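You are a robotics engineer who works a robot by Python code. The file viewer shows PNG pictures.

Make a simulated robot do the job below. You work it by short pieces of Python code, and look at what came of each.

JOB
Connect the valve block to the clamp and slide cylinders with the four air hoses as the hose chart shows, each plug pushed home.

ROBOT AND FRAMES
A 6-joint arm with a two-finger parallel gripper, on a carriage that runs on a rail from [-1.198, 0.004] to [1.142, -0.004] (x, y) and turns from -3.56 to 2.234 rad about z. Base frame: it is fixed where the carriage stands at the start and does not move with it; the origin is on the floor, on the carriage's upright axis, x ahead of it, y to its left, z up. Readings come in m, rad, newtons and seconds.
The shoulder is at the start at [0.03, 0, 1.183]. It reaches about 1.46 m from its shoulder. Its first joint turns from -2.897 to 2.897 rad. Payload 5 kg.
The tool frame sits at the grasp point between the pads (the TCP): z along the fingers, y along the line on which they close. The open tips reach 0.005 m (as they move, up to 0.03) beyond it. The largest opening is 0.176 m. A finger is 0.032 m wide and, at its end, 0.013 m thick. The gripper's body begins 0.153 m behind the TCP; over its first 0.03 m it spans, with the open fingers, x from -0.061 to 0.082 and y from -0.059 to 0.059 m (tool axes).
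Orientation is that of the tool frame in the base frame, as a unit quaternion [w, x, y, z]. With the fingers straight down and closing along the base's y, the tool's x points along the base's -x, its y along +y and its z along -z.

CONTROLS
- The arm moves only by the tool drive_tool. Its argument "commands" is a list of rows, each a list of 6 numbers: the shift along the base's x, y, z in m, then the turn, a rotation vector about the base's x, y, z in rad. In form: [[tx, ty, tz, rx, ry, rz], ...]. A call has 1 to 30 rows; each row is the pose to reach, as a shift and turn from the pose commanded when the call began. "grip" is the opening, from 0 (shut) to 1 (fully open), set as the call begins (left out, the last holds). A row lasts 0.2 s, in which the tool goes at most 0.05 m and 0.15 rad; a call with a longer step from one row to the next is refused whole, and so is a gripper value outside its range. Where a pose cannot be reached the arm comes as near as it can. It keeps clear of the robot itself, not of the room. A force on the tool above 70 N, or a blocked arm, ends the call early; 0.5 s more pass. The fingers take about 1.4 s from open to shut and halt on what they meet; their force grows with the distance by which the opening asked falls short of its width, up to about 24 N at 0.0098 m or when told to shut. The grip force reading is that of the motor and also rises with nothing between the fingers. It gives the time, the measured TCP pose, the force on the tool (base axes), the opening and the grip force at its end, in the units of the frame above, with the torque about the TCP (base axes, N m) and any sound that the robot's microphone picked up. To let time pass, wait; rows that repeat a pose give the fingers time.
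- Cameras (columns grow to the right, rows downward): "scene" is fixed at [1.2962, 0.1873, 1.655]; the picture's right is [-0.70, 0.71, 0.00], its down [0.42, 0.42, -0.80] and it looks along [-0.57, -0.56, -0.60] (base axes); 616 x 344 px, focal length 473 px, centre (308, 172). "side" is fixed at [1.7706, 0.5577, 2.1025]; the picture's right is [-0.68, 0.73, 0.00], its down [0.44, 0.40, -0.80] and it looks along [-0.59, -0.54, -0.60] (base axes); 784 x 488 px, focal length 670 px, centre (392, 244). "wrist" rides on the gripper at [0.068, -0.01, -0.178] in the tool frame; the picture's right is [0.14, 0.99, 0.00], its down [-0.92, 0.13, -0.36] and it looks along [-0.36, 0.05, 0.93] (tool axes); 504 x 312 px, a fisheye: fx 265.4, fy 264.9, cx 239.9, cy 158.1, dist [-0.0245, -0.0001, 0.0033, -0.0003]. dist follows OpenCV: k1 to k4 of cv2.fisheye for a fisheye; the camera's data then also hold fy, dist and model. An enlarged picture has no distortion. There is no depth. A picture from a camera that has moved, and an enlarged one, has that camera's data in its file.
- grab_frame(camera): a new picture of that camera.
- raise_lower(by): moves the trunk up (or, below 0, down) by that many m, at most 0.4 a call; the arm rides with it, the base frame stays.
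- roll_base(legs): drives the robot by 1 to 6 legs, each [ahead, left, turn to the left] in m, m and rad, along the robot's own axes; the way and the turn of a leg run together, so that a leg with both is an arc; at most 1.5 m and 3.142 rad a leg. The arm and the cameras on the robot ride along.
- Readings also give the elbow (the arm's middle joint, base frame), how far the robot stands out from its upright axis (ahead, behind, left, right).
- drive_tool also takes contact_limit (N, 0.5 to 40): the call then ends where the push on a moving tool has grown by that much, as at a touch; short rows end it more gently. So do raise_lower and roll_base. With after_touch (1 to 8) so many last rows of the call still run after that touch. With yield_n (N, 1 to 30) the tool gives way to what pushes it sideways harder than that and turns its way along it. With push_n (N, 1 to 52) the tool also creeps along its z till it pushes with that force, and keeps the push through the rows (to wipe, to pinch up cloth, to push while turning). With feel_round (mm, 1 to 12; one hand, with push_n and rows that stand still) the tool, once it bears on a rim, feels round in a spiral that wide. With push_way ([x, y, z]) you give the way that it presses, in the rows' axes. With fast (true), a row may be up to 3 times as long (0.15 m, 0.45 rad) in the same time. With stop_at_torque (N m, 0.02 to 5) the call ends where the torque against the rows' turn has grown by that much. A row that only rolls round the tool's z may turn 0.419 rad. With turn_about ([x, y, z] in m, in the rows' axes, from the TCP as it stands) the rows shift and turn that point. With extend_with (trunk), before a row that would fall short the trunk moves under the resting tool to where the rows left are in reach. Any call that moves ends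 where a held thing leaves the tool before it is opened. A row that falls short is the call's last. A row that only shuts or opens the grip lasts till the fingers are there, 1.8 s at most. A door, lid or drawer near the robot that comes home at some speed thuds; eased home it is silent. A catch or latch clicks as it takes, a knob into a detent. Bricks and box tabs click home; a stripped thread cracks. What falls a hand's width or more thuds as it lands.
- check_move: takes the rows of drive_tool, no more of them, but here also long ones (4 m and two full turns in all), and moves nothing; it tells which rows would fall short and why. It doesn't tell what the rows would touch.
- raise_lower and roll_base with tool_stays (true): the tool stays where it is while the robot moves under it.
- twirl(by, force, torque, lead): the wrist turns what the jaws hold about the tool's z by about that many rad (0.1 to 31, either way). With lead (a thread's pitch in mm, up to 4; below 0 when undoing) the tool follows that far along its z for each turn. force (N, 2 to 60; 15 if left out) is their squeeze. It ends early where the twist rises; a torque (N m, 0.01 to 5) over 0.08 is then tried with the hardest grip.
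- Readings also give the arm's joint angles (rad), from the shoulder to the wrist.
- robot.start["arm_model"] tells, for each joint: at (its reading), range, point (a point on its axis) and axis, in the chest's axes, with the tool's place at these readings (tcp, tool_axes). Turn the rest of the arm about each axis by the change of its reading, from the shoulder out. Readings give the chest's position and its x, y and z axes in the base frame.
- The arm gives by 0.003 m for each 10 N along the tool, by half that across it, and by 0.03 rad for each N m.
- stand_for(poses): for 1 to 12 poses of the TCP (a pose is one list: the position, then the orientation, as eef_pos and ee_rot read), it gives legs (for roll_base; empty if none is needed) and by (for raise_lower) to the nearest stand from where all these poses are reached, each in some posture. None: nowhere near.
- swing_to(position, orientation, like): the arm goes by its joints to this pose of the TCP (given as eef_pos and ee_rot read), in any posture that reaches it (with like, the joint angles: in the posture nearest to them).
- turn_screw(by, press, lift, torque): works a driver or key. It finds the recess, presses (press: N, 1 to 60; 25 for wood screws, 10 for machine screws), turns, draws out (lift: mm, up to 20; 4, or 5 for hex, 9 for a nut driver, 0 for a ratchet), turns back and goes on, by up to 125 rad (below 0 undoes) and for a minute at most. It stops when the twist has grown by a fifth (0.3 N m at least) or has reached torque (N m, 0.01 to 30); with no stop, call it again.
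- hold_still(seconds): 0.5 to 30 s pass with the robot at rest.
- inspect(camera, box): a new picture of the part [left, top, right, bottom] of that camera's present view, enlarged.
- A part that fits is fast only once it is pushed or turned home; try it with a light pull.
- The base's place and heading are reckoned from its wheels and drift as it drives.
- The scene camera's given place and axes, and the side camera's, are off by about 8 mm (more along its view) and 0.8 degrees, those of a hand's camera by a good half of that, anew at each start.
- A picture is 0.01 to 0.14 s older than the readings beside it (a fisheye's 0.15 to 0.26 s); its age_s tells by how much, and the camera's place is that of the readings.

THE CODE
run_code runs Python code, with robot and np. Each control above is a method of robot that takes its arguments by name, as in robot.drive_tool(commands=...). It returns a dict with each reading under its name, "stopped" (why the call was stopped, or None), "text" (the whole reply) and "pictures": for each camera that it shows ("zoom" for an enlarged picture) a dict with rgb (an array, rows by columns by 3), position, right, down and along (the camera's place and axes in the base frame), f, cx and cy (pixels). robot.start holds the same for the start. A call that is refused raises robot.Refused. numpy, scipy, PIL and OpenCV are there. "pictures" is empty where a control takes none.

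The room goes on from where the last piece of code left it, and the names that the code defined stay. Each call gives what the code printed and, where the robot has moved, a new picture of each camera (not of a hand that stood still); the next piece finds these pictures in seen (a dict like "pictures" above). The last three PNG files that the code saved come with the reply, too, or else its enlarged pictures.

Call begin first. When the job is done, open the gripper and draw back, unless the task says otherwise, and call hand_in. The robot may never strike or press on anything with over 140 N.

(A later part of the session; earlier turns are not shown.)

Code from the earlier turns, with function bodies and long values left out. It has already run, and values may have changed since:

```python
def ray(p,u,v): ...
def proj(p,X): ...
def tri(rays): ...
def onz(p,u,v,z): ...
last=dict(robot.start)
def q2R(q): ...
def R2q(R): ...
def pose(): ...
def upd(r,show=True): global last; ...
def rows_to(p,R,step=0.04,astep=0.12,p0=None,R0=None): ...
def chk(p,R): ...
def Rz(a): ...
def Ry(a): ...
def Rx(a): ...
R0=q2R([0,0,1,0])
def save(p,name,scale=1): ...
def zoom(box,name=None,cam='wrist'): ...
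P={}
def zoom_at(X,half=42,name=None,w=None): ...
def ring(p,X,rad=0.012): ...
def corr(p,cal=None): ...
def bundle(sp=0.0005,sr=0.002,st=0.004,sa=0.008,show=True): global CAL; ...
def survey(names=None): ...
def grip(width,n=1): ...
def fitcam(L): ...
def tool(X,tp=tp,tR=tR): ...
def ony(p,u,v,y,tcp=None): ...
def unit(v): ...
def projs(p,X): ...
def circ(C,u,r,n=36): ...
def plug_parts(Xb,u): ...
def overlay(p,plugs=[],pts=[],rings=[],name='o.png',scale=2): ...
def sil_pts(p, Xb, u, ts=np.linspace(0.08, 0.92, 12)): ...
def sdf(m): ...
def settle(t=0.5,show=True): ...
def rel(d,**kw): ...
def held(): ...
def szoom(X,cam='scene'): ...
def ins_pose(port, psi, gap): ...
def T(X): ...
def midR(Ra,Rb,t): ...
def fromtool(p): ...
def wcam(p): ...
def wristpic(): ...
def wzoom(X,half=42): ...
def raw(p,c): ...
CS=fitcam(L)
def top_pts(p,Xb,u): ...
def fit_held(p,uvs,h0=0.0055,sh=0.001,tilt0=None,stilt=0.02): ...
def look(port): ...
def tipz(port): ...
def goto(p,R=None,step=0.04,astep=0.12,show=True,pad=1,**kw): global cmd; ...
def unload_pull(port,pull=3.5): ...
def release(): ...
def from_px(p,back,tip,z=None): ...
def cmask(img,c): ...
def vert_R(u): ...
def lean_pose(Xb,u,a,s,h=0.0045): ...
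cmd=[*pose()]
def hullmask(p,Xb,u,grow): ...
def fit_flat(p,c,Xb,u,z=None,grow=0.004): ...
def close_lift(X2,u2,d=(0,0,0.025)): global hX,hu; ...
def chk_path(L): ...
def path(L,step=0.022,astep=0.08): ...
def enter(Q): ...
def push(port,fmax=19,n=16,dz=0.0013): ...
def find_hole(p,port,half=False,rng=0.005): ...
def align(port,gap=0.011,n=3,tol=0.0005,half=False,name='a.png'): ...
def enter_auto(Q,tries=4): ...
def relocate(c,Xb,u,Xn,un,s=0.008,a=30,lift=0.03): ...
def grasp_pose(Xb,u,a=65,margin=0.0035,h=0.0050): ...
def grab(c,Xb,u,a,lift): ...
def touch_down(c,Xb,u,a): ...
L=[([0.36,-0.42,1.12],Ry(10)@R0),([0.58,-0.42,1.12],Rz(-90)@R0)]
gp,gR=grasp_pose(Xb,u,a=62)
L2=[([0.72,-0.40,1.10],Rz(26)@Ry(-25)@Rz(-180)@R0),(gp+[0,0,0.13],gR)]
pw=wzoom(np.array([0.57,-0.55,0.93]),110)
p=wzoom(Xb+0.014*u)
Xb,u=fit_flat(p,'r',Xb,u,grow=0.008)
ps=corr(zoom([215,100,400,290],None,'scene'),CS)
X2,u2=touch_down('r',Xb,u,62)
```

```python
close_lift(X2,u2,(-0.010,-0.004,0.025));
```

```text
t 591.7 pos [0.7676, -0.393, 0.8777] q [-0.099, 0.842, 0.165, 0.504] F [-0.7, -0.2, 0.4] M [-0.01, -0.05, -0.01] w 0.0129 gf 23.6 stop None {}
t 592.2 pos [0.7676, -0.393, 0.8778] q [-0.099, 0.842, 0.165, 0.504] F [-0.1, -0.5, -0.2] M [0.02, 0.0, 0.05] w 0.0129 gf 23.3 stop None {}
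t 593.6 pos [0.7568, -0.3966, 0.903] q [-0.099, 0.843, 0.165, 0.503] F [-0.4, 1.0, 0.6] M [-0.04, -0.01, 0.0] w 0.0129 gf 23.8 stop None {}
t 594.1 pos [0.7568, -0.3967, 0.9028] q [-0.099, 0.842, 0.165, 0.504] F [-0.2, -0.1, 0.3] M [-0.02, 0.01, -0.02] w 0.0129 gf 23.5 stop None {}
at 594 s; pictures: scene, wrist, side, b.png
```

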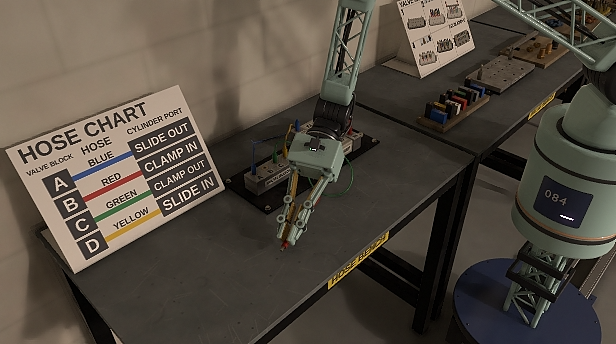

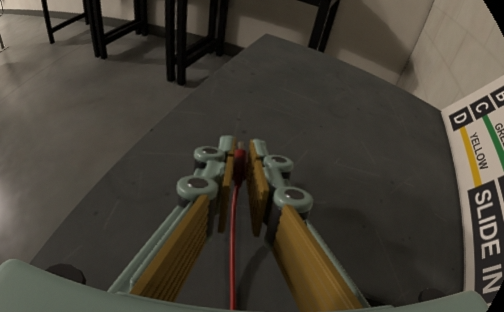

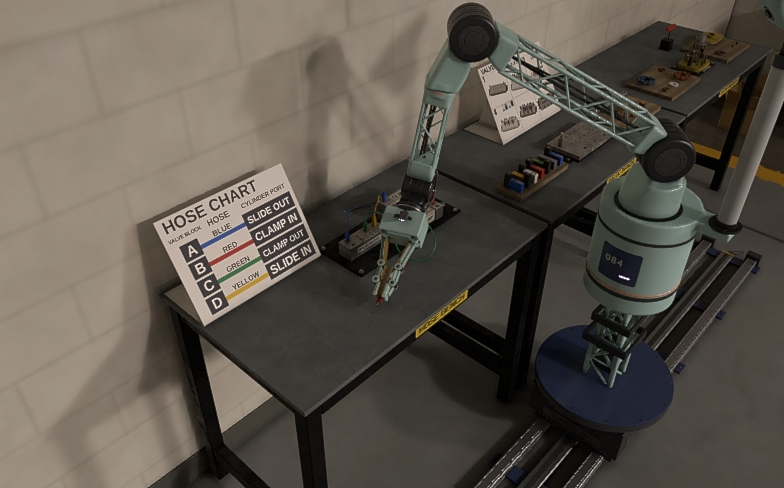

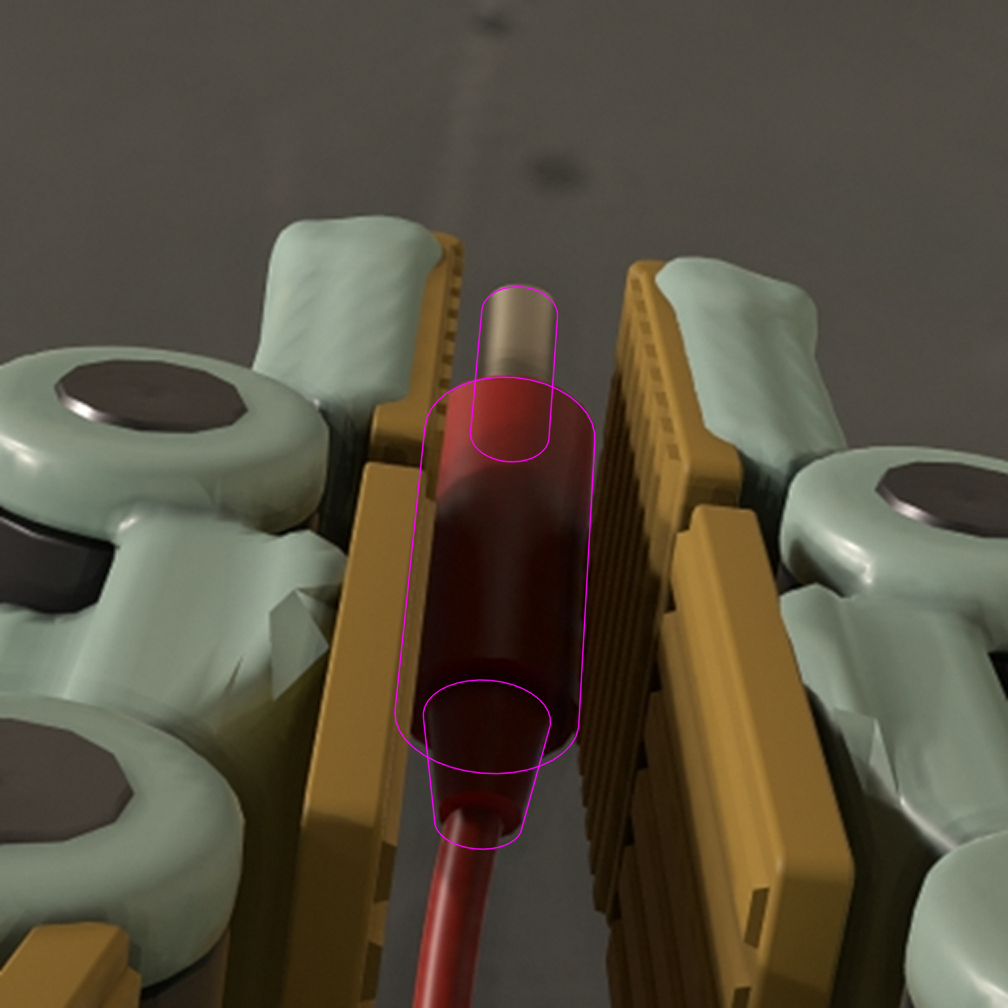

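```python
p1,R1=ins_pose([0.69,-0.48,0.96],25,0)
Rc=cmd[1].copy()
L=[([0.735,-0.41,0.965],Rc),([0.715,-0.44,1.0],midR(Rc,R1,0.5)),(p1,R1)]
chk_path(L); print(path(L,step=0.015,astep=0.07))
ps=corr(zoom([215,80,400,250],None,'scene'),CS); X3,u3=held(); overlay(ps,[(X3,u3)],rings=[P['B']],name='s.png')
p=wzoom(X3+0.0*u3,70); overlay(p,[(X3,u3)],name='b.png');
```

```text
10 every row is in reach
t 595.5 pos [0.735, -0.4103, 0.9633] q [-0.099, 0.843, 0.166, 0.503] F [0.6, -0.4, 0.4] M [-0.04, 0.06, 0.03] w 0.0129 gf 23.4 stop None {}
t 598.3 pos [0.7147, -0.4401, 0.9997] q [-0.026, 0.968, 0.203, 0.144] F [1.3, 0.1, -0.1] M [0.02, 0.02, -0.01] w 0.0129 gf 23.2 stop None {}
t 601.2 pos [0.7093, -0.4713, 1.0058] q [0.053, 0.946, 0.211, -0.239] F [-0.4, 0.5, 0.1] M [-0.05, 0.0, 0.0] w 0.0129 gf 23.5 stop None {}
t 601.7 pos [0.7091, -0.4711, 1.0056] q [0.052, 0.947, 0.211, -0.238] F [0.5, 0.5, 0.3] M [0.02, 0.03, 0.0] w 0.0129 gf 23.6 stop None {}
True
at 602 s; pictures: scene, wrist, side, s.png, b.png
```

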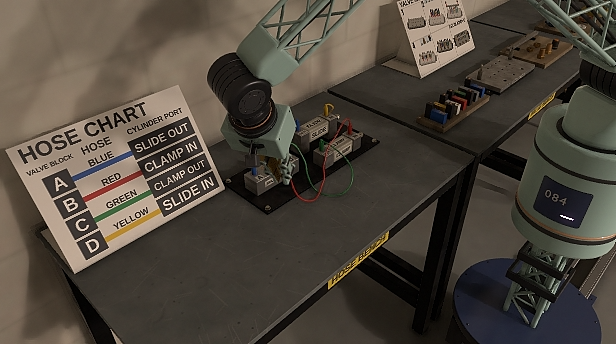

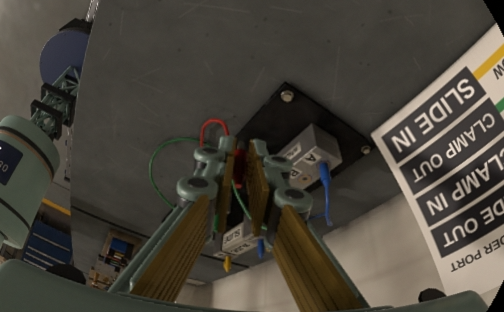

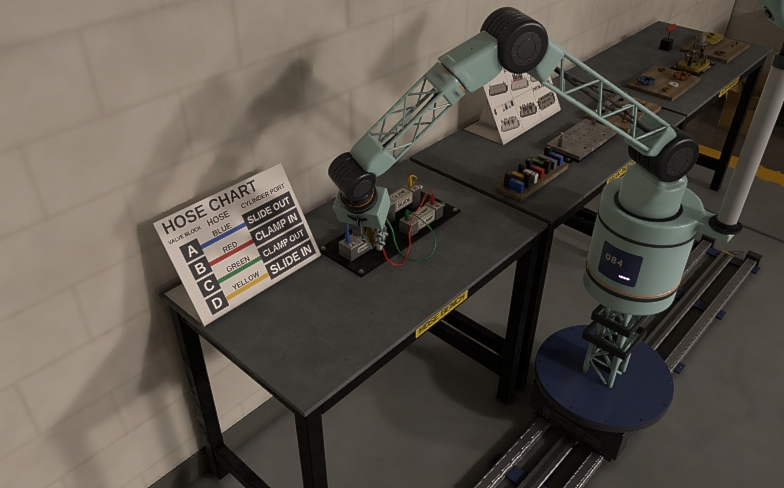

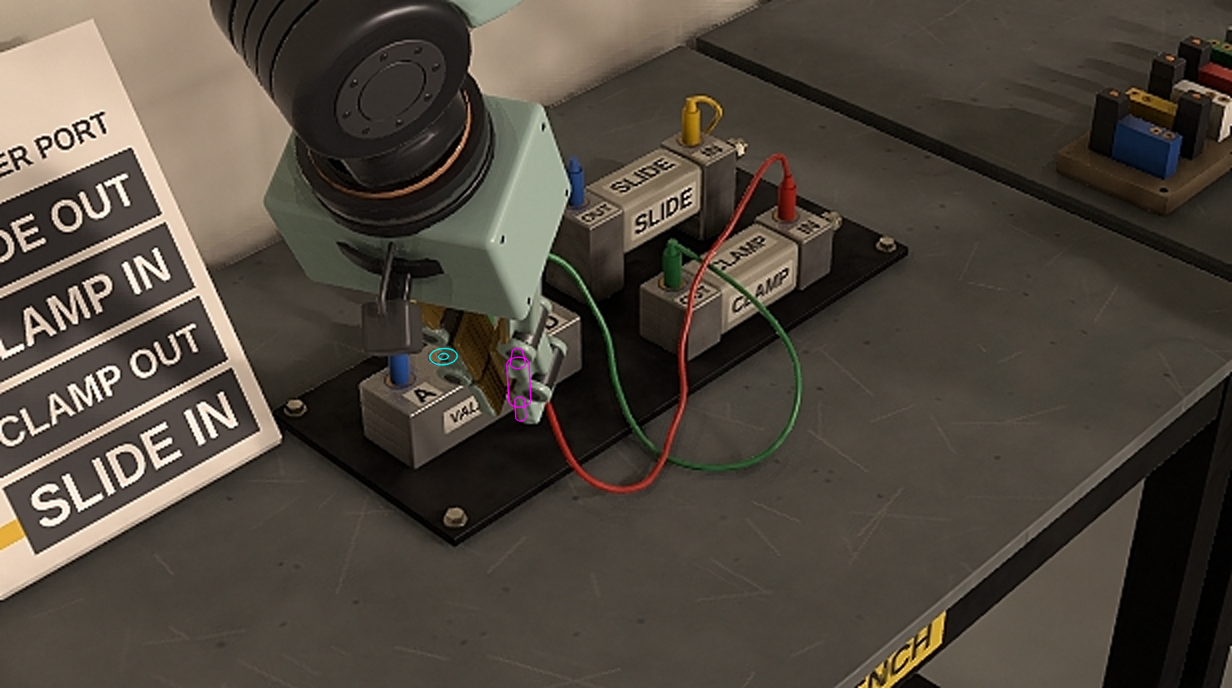

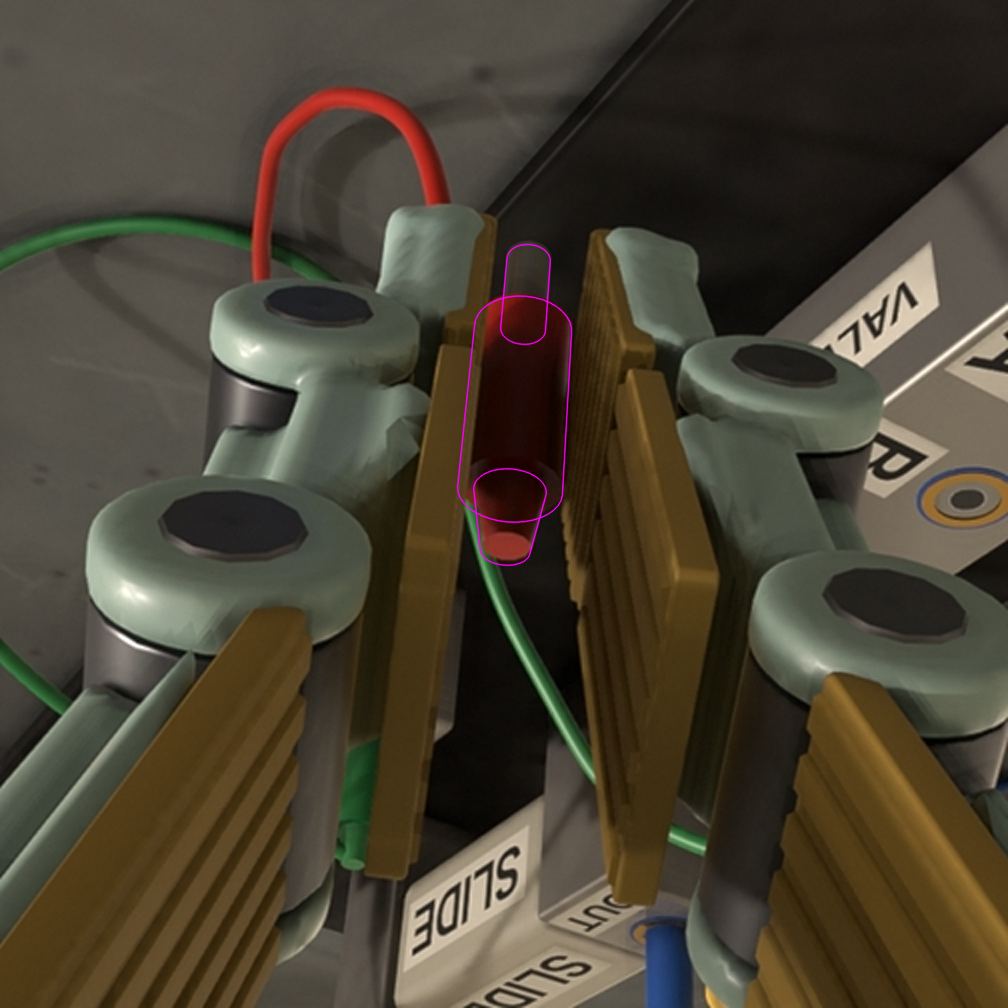

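```python
L=[ins_pose([0.66,-0.53,0.965],55,0),ins_pose([0.636,-0.58,0.96],78,0),ins_pose(P['B'],80,0.045)]
chk_path(L); print(path(L,step=0.012,astep=0.07)); settle(1.0,False)
look(P['B']); X3,u3=held()
p=wzoom(X3+0.02*u3,90); overlay(p,[(X3,u3)],rings=[P['B']],name='a.png');
```

```text
6 every row is in reach
t 603.6 pos [0.6709, -0.5123, 1.0092] q [0.111, 0.86, 0.448, -0.215] F [0.0, -0.7, 0.5] M [0.02, -0.02, 0.0] w 0.0129 gf 23.5 stop None {}
t 605.4 pos [0.6404, -0.5591, 1.0049] q [0.152, 0.755, 0.609, -0.192] F [0.3, 0.1, -0.5] M [-0.03, 0.01, -0.01] w 0.0129 gf 23.9 stop None {}
t 606.7 pos [0.6377, -0.5994, 0.9942] q [0.156, 0.742, 0.624, -0.187] F [-0.3, 1.5, 0.2] M [-0.01, -0.05, 0.05] w 0.0129 gf 23.8 stop None {}
t 607.2 pos [0.6379, -0.5994, 0.9945] q [0.156, 0.742, 0.624, -0.187] F [-0.6, -0.7, -0.3] M [-0.01, 0.01, 0.02] w 0.0129 gf 24.1 stop None {}
True
tip-port [ 0.0002 -0.0004  0.0449] axis [-0.0019  0.0001 -1.    ]
at 608 s; pictures: scene, wrist, side, b.png, c.png, a.png
```

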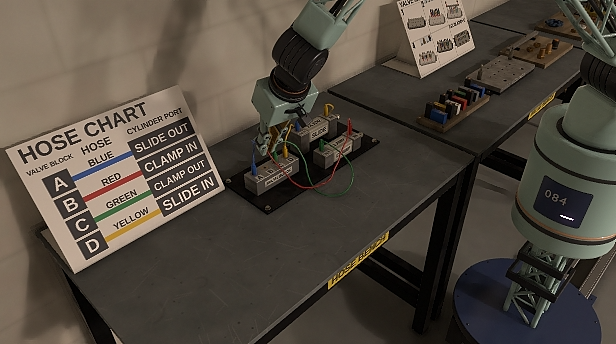

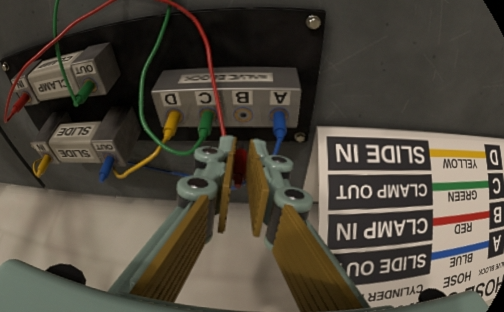

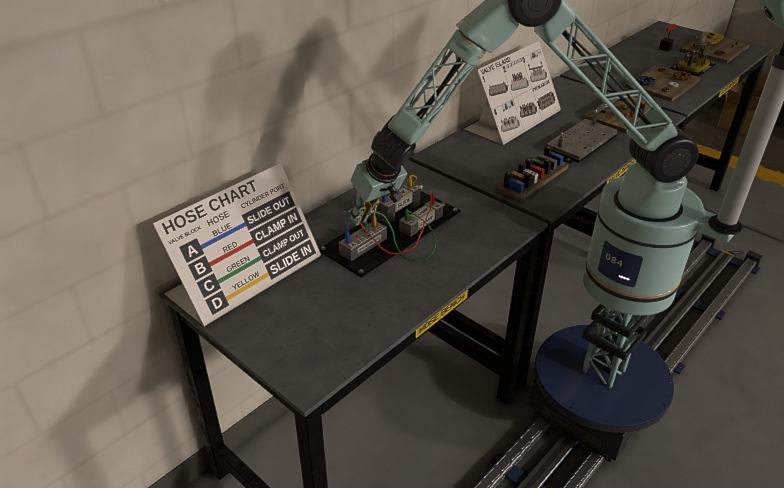

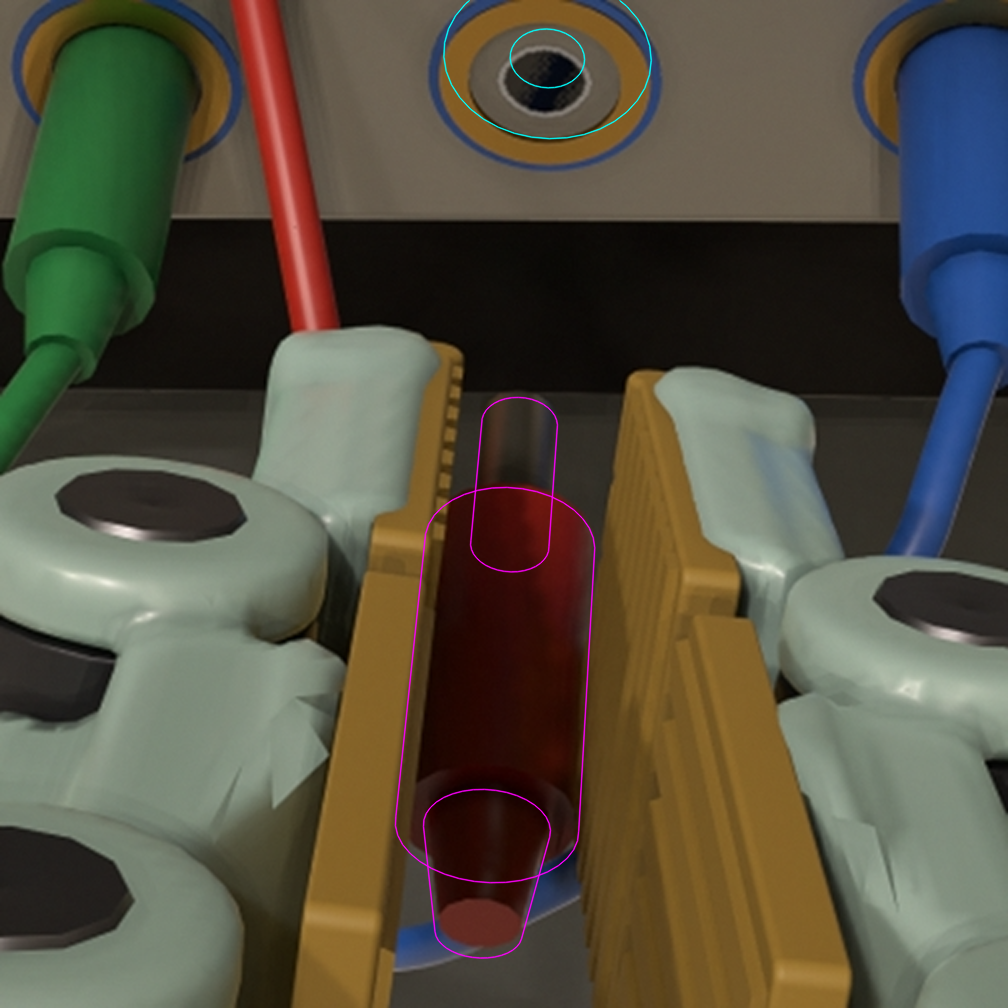

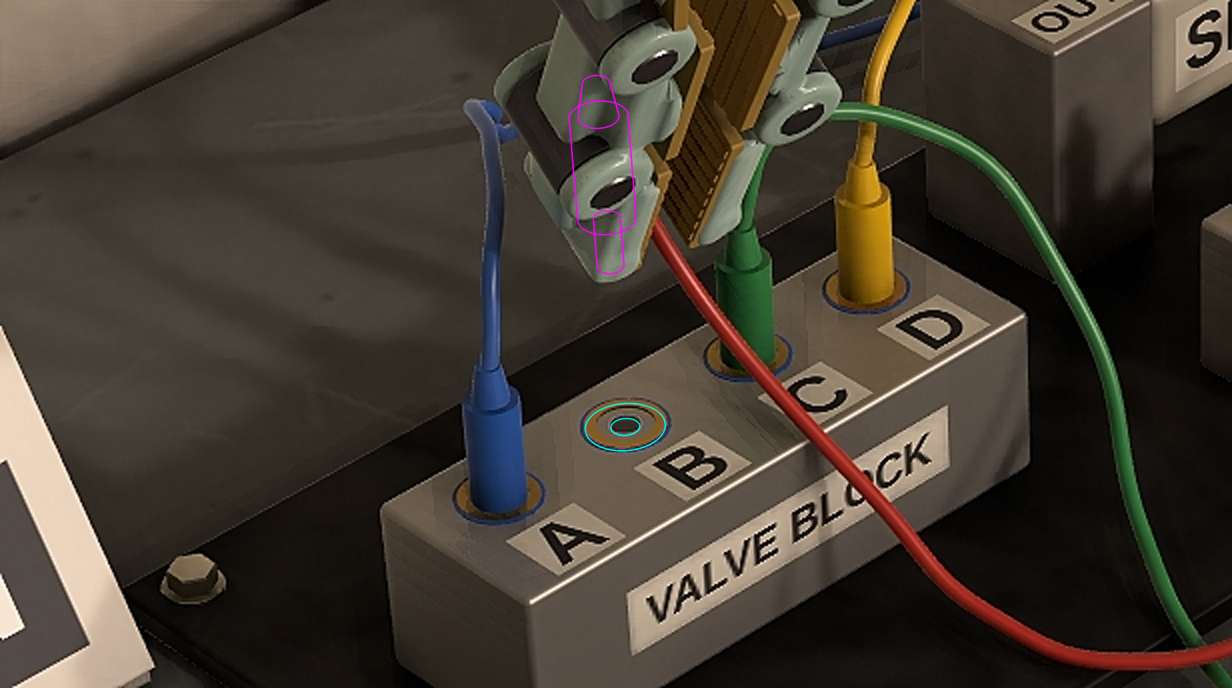

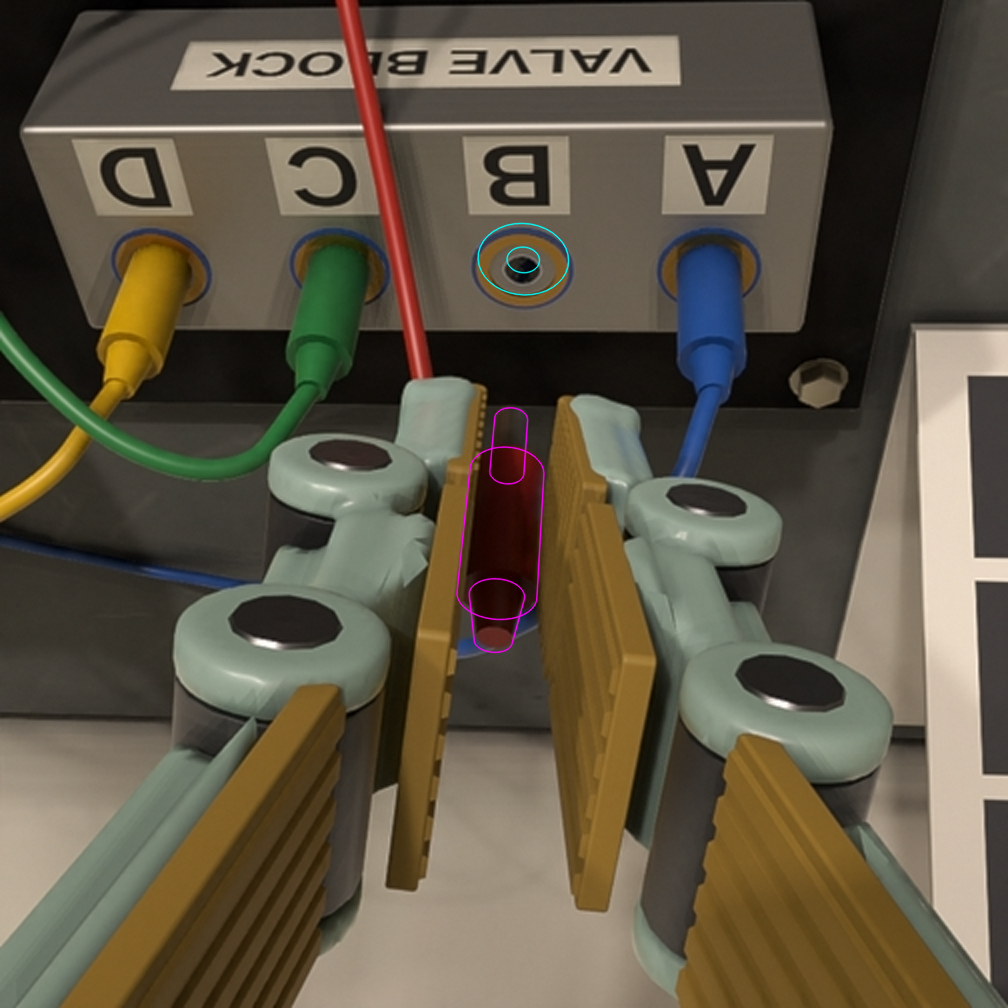

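```python
rel([0,-0.001,-0.02],step=0.006,contact_limit=4); settle(0.5,False)
Q=align(P['B'],n=2,tol=0.0007); print(Q)
look(Q); X3,u3=held()
p=wzoom(X3+0.05*u3,70); overlay(p,[(X3,u3)],rings=[Q],name='a.png'); print(last['mean force'])
```

```text
t 609.4 pos [0.6374, -0.6003, 0.9741] q [0.156, 0.743, 0.624, -0.187] F [-0.1, -0.1, -0.4] M [-0.02, 0.03, -0.03] w 0.0129 gf 23.5 stop None {}
hole [ 0.6339 -0.6217  0.9036] score 65.0 err mm [ -0.   -1.3 -13.9]
hole [ 0.6346 -0.6239  0.9036] score 72.9 err mm [-0.3 -0.8 -1.6]
hole [ 0.6344 -0.6212  0.9036] score 67.7 err mm [ 0.6  0.4 -1. ]
[ 0.6344 -0.6212  0.9036]
tip-port [-0.0006 -0.0004  0.012 ] axis [-0.0031  0.0016 -1.    ]
[0.21, -0.11, 0.17]
at 612 s; pictures: scene, wrist, side, b.png, c.png, a.png
```

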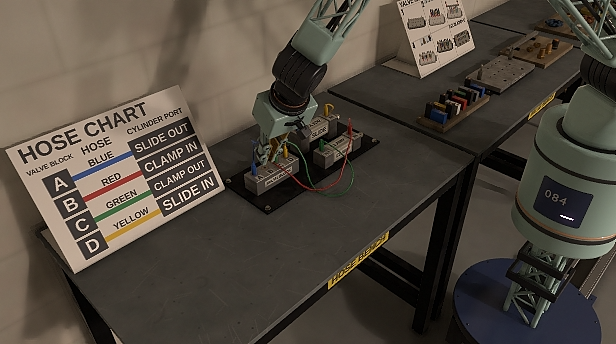

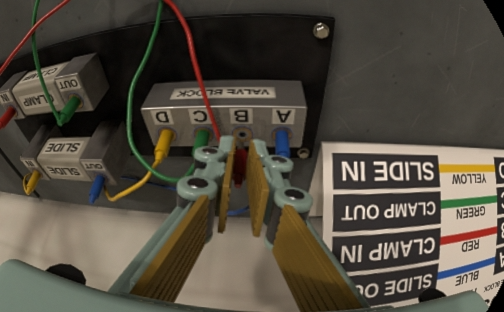

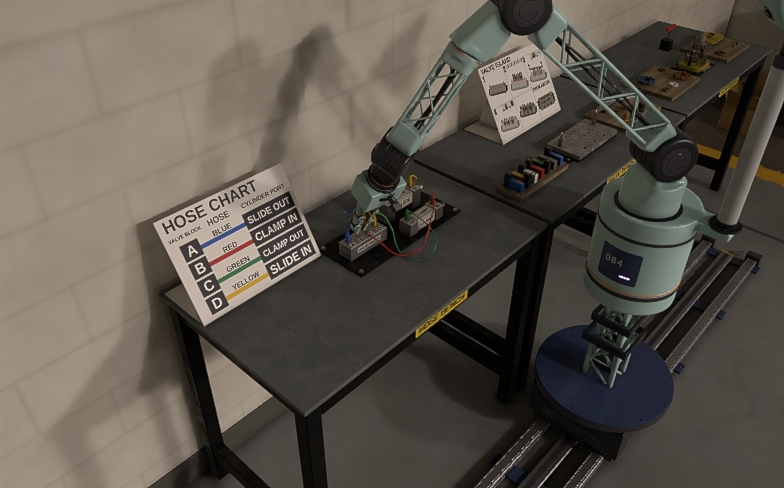

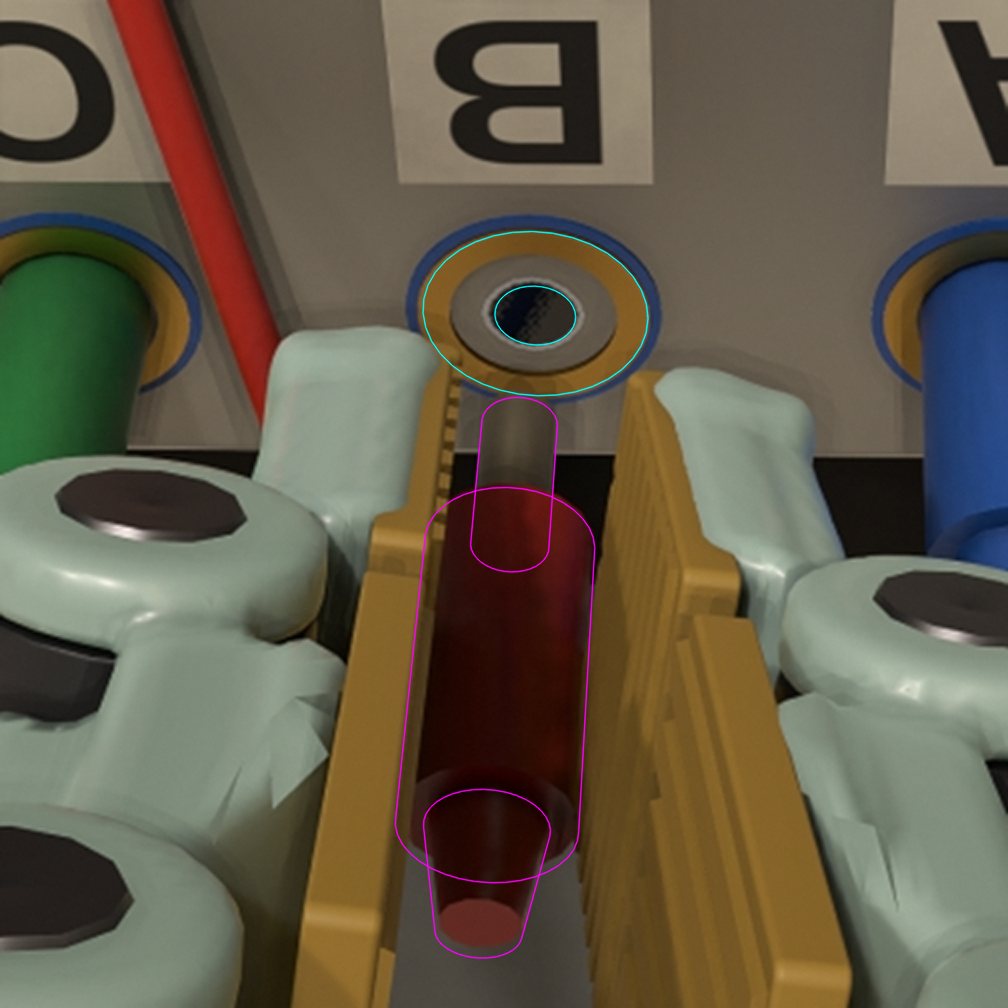

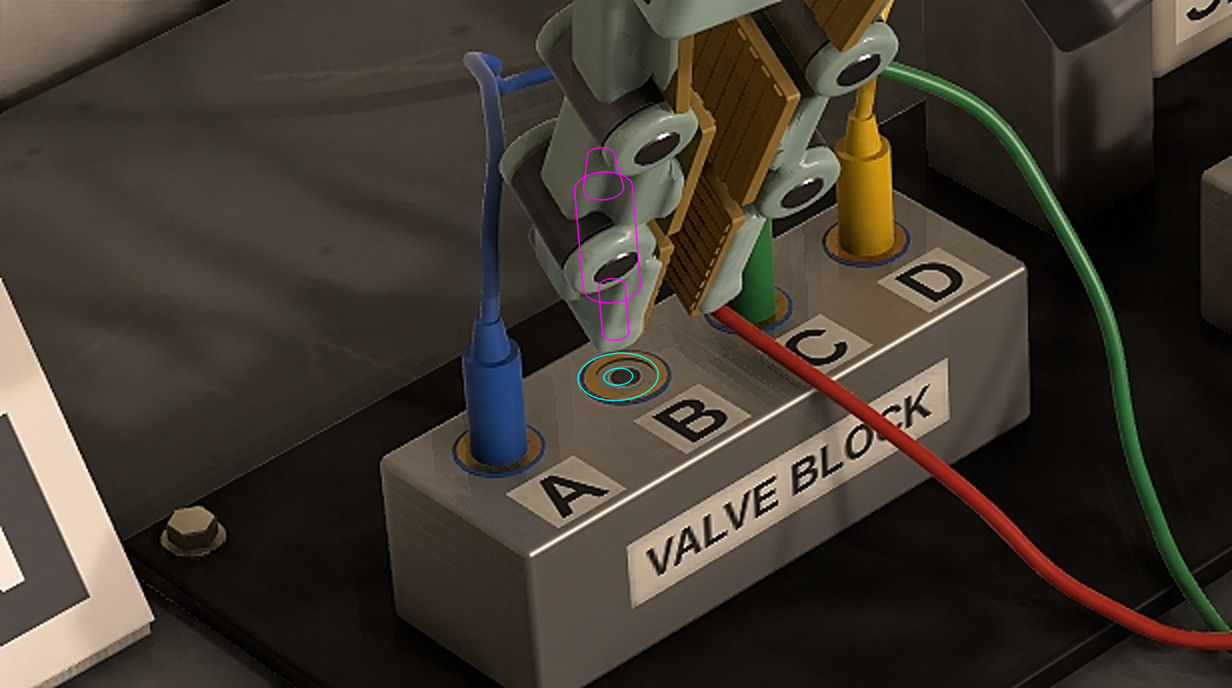

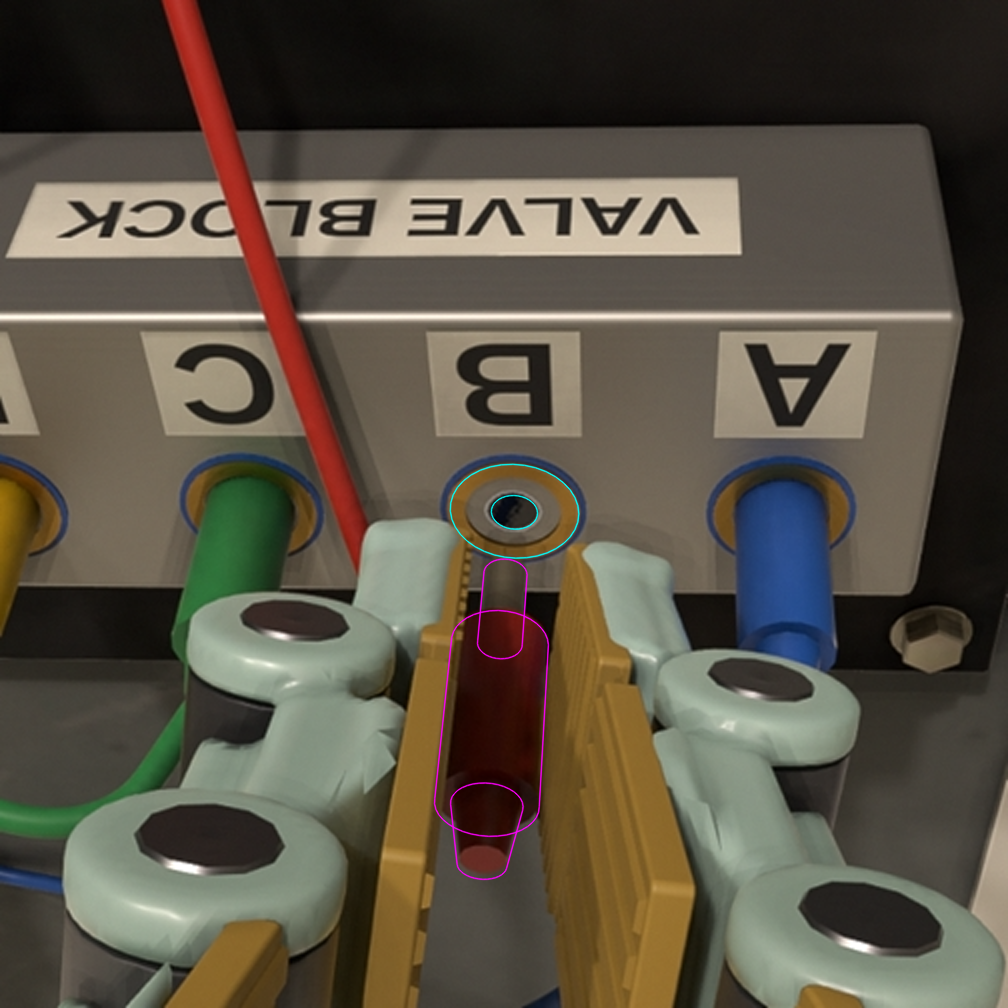

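```python
ent=enter_auto(Q); print('entered',ent,tipz(Q))
look(Q);
```

```text
stopped True tip [-0.6 -0.3  0.5] F [-0.26, 0.2, 0.13] []
 rim: score 64.6 offset mm [ 0.5  2.  -0.4]
stopped True tip [ 0.7  1.3 -6.2] F [-0.02, -0.04, -0.34] []
entered True [ 0.6611  1.282  -6.2243]
tip-port [ 0.0007  0.0013 -0.0062] axis [ 0.0031 -0.0058 -1.    ]
at 620 s; pictures: scene, wrist, side, a.png, b.png, c.png
```

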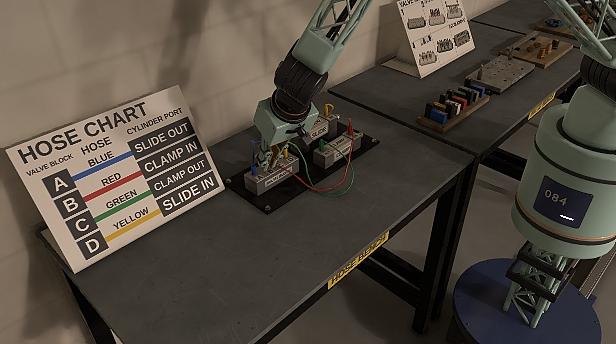

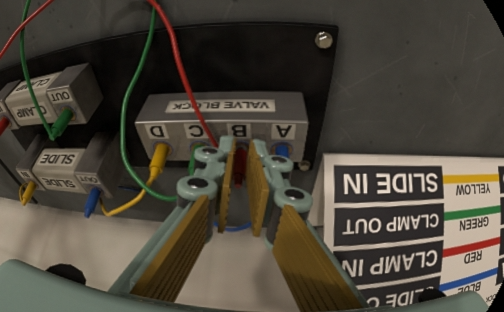

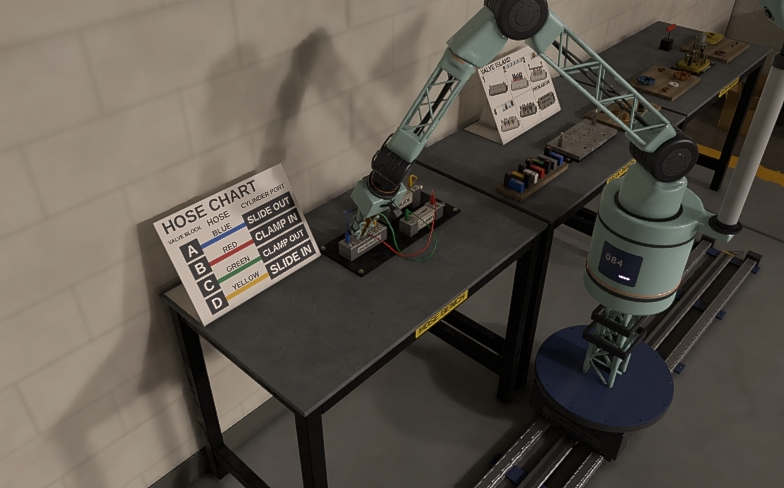

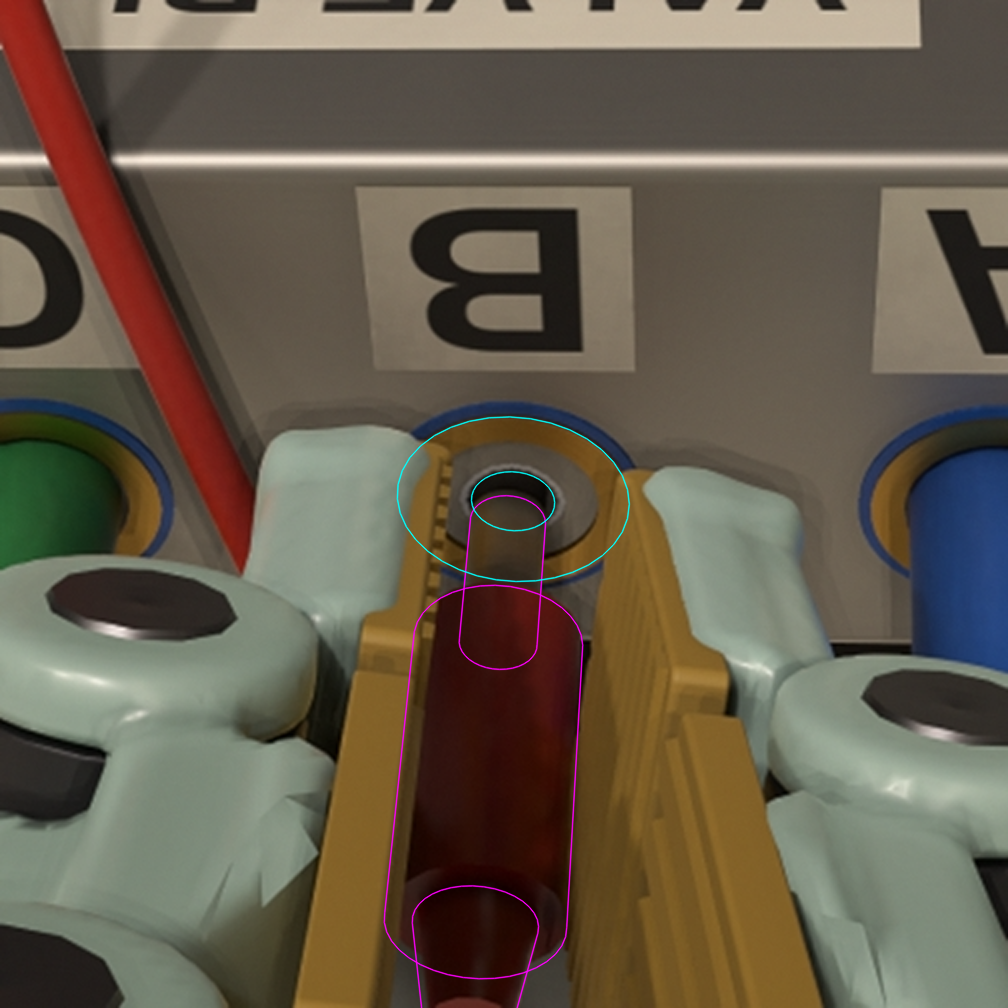

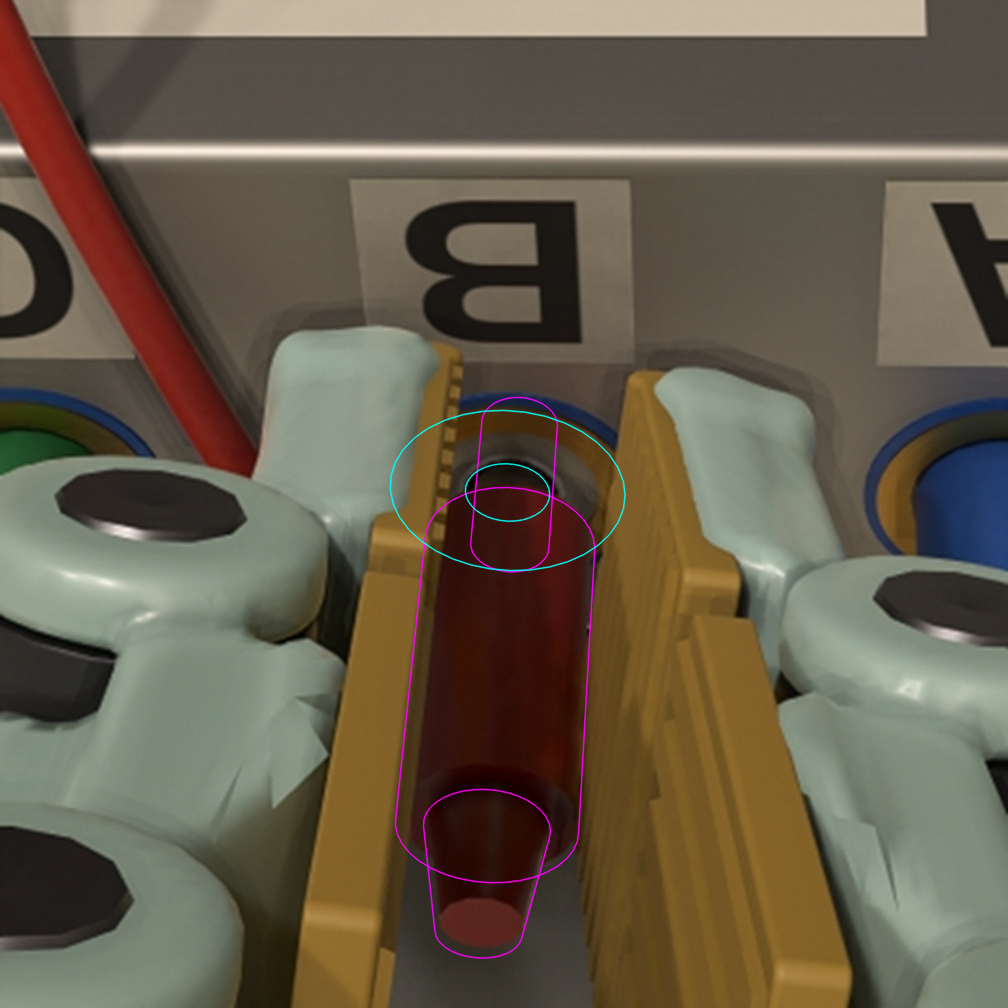

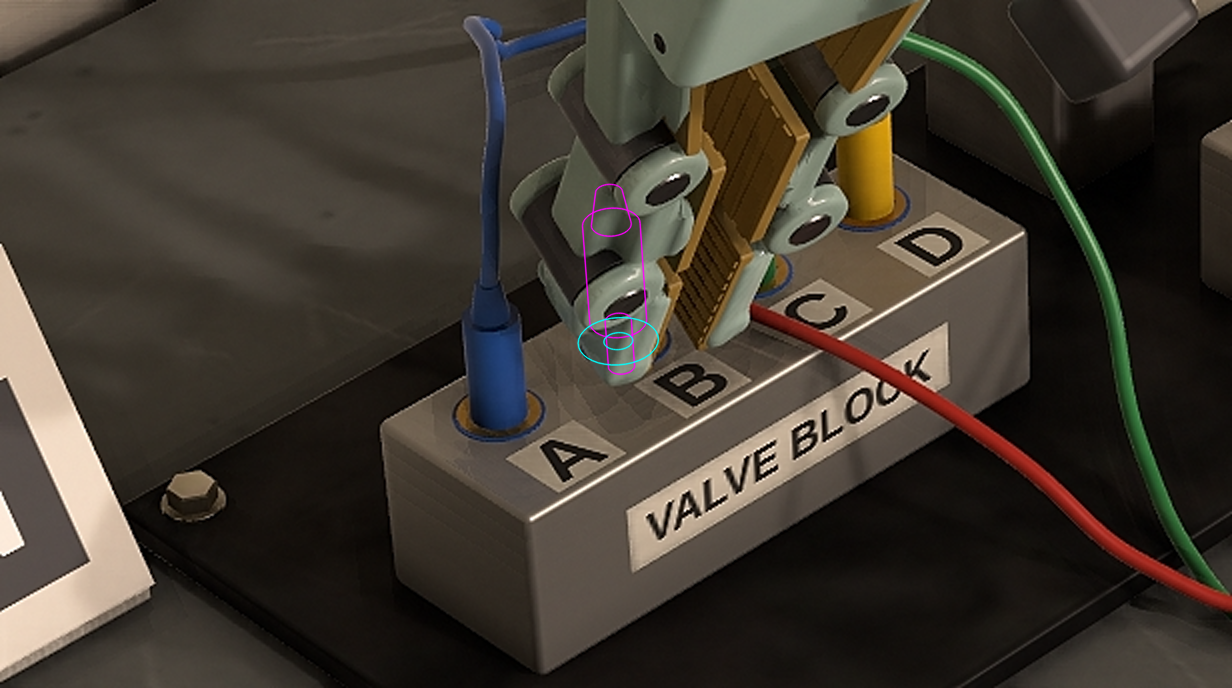

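```python
ok=push(Q,n=20); print('snap',ok)
if ok:
    unload_pull(Q,pull=3)
look(Q);
```

```text
0 tip [-0.1  2.1 -6.9] F [-1.05  0.27  2.21] M [0.1, 0.16, -0.13] w 0.0129 []
1 tip [-0.   1.7 -7. ] F [-1.31 -0.31  4.14] M [-0.1, 0.08, -0.01] w 0.0129 []
2 tip [ 0.6  0.8 -7.4] F [-1.   -0.23  6.92] M [-0.02, 0.17, -0.09] w 0.0129 []
3 tip [-0.8  1.8 -7.7] F [-1.83 -0.04  8.48] M [-0.44, -0.08, 0.05] w 0.0129 []
4 tip [-0.4  0.8 -7.7] F [-2.33  1.26 11.34] M [0.1, 0.25, -0.11] w 0.0129 []
5 tip [-0.2  1.8 -8.9] F [-1.28 -0.26 11.57] M [-0.19, 0.14, -0.04] w 0.0129 []
6 tip [  0.6   1.6 -10.7] F [-0.71 -0.77  9.58] M [-0.07, 0.15, -0.03] w 0.0129 []
7 tip [ -0.    1.5 -12.3] F [-0.97 -0.67 10.29] M [-0.48, -0.03, 0.04] w 0.0129 ['heard: snap']
8 tip [ -0.1   1.7 -12.9] F [-1.75 -0.39 10.73] M [-0.34, -0.08, -0.02] w 0.0129 []
9 tip [  0.    1.4 -12.9] F [-3.85  1.04 13.68] M [-0.24, 0.14, -0.03] w 0.0129 []
10 tip [ -0.4   0.6 -14. ] F [-2.5  -0.69 15.68] M [-0.32, 0.09, -0.01] w 0.0129 []
11 tip [ -0.4   0.4 -13.9] F [-2.15 -0.49 20.35] M [-0.43, 0.13, -0.06] w 0.0129 []
snap True
up [ -0.4   0.5 -14. ] [-1.97, -0.95, 13.32] []
up [ -0.3   0.6 -14. ] [-0.91, -0.71, 6.47] []
up [ -0.5   0.5 -13.9] [-0.74, -0.62, 3.97] []
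up [ -0.5   0.7 -13.9] [-0.67, -0.64, 2.38] []
up [ -0.4   0.6 -13.8] [0.24, -0.55, 0.36] []
up [ -0.6   0.6 -13.9] [0.24, 0.22, -1.59] []
up [ -0.4   0.7 -13.9] [-0.01, 0.43, -5.41] []
rest [ -0.5   0.9 -12.9] [-0.34, 0.68, -1.06]
tip-port [-0.0005  0.0009 -0.0129] axis [-0.0061  0.0067 -1.    ]
at 637 s; pictures: scene, wrist, side, b.png, c.png
```

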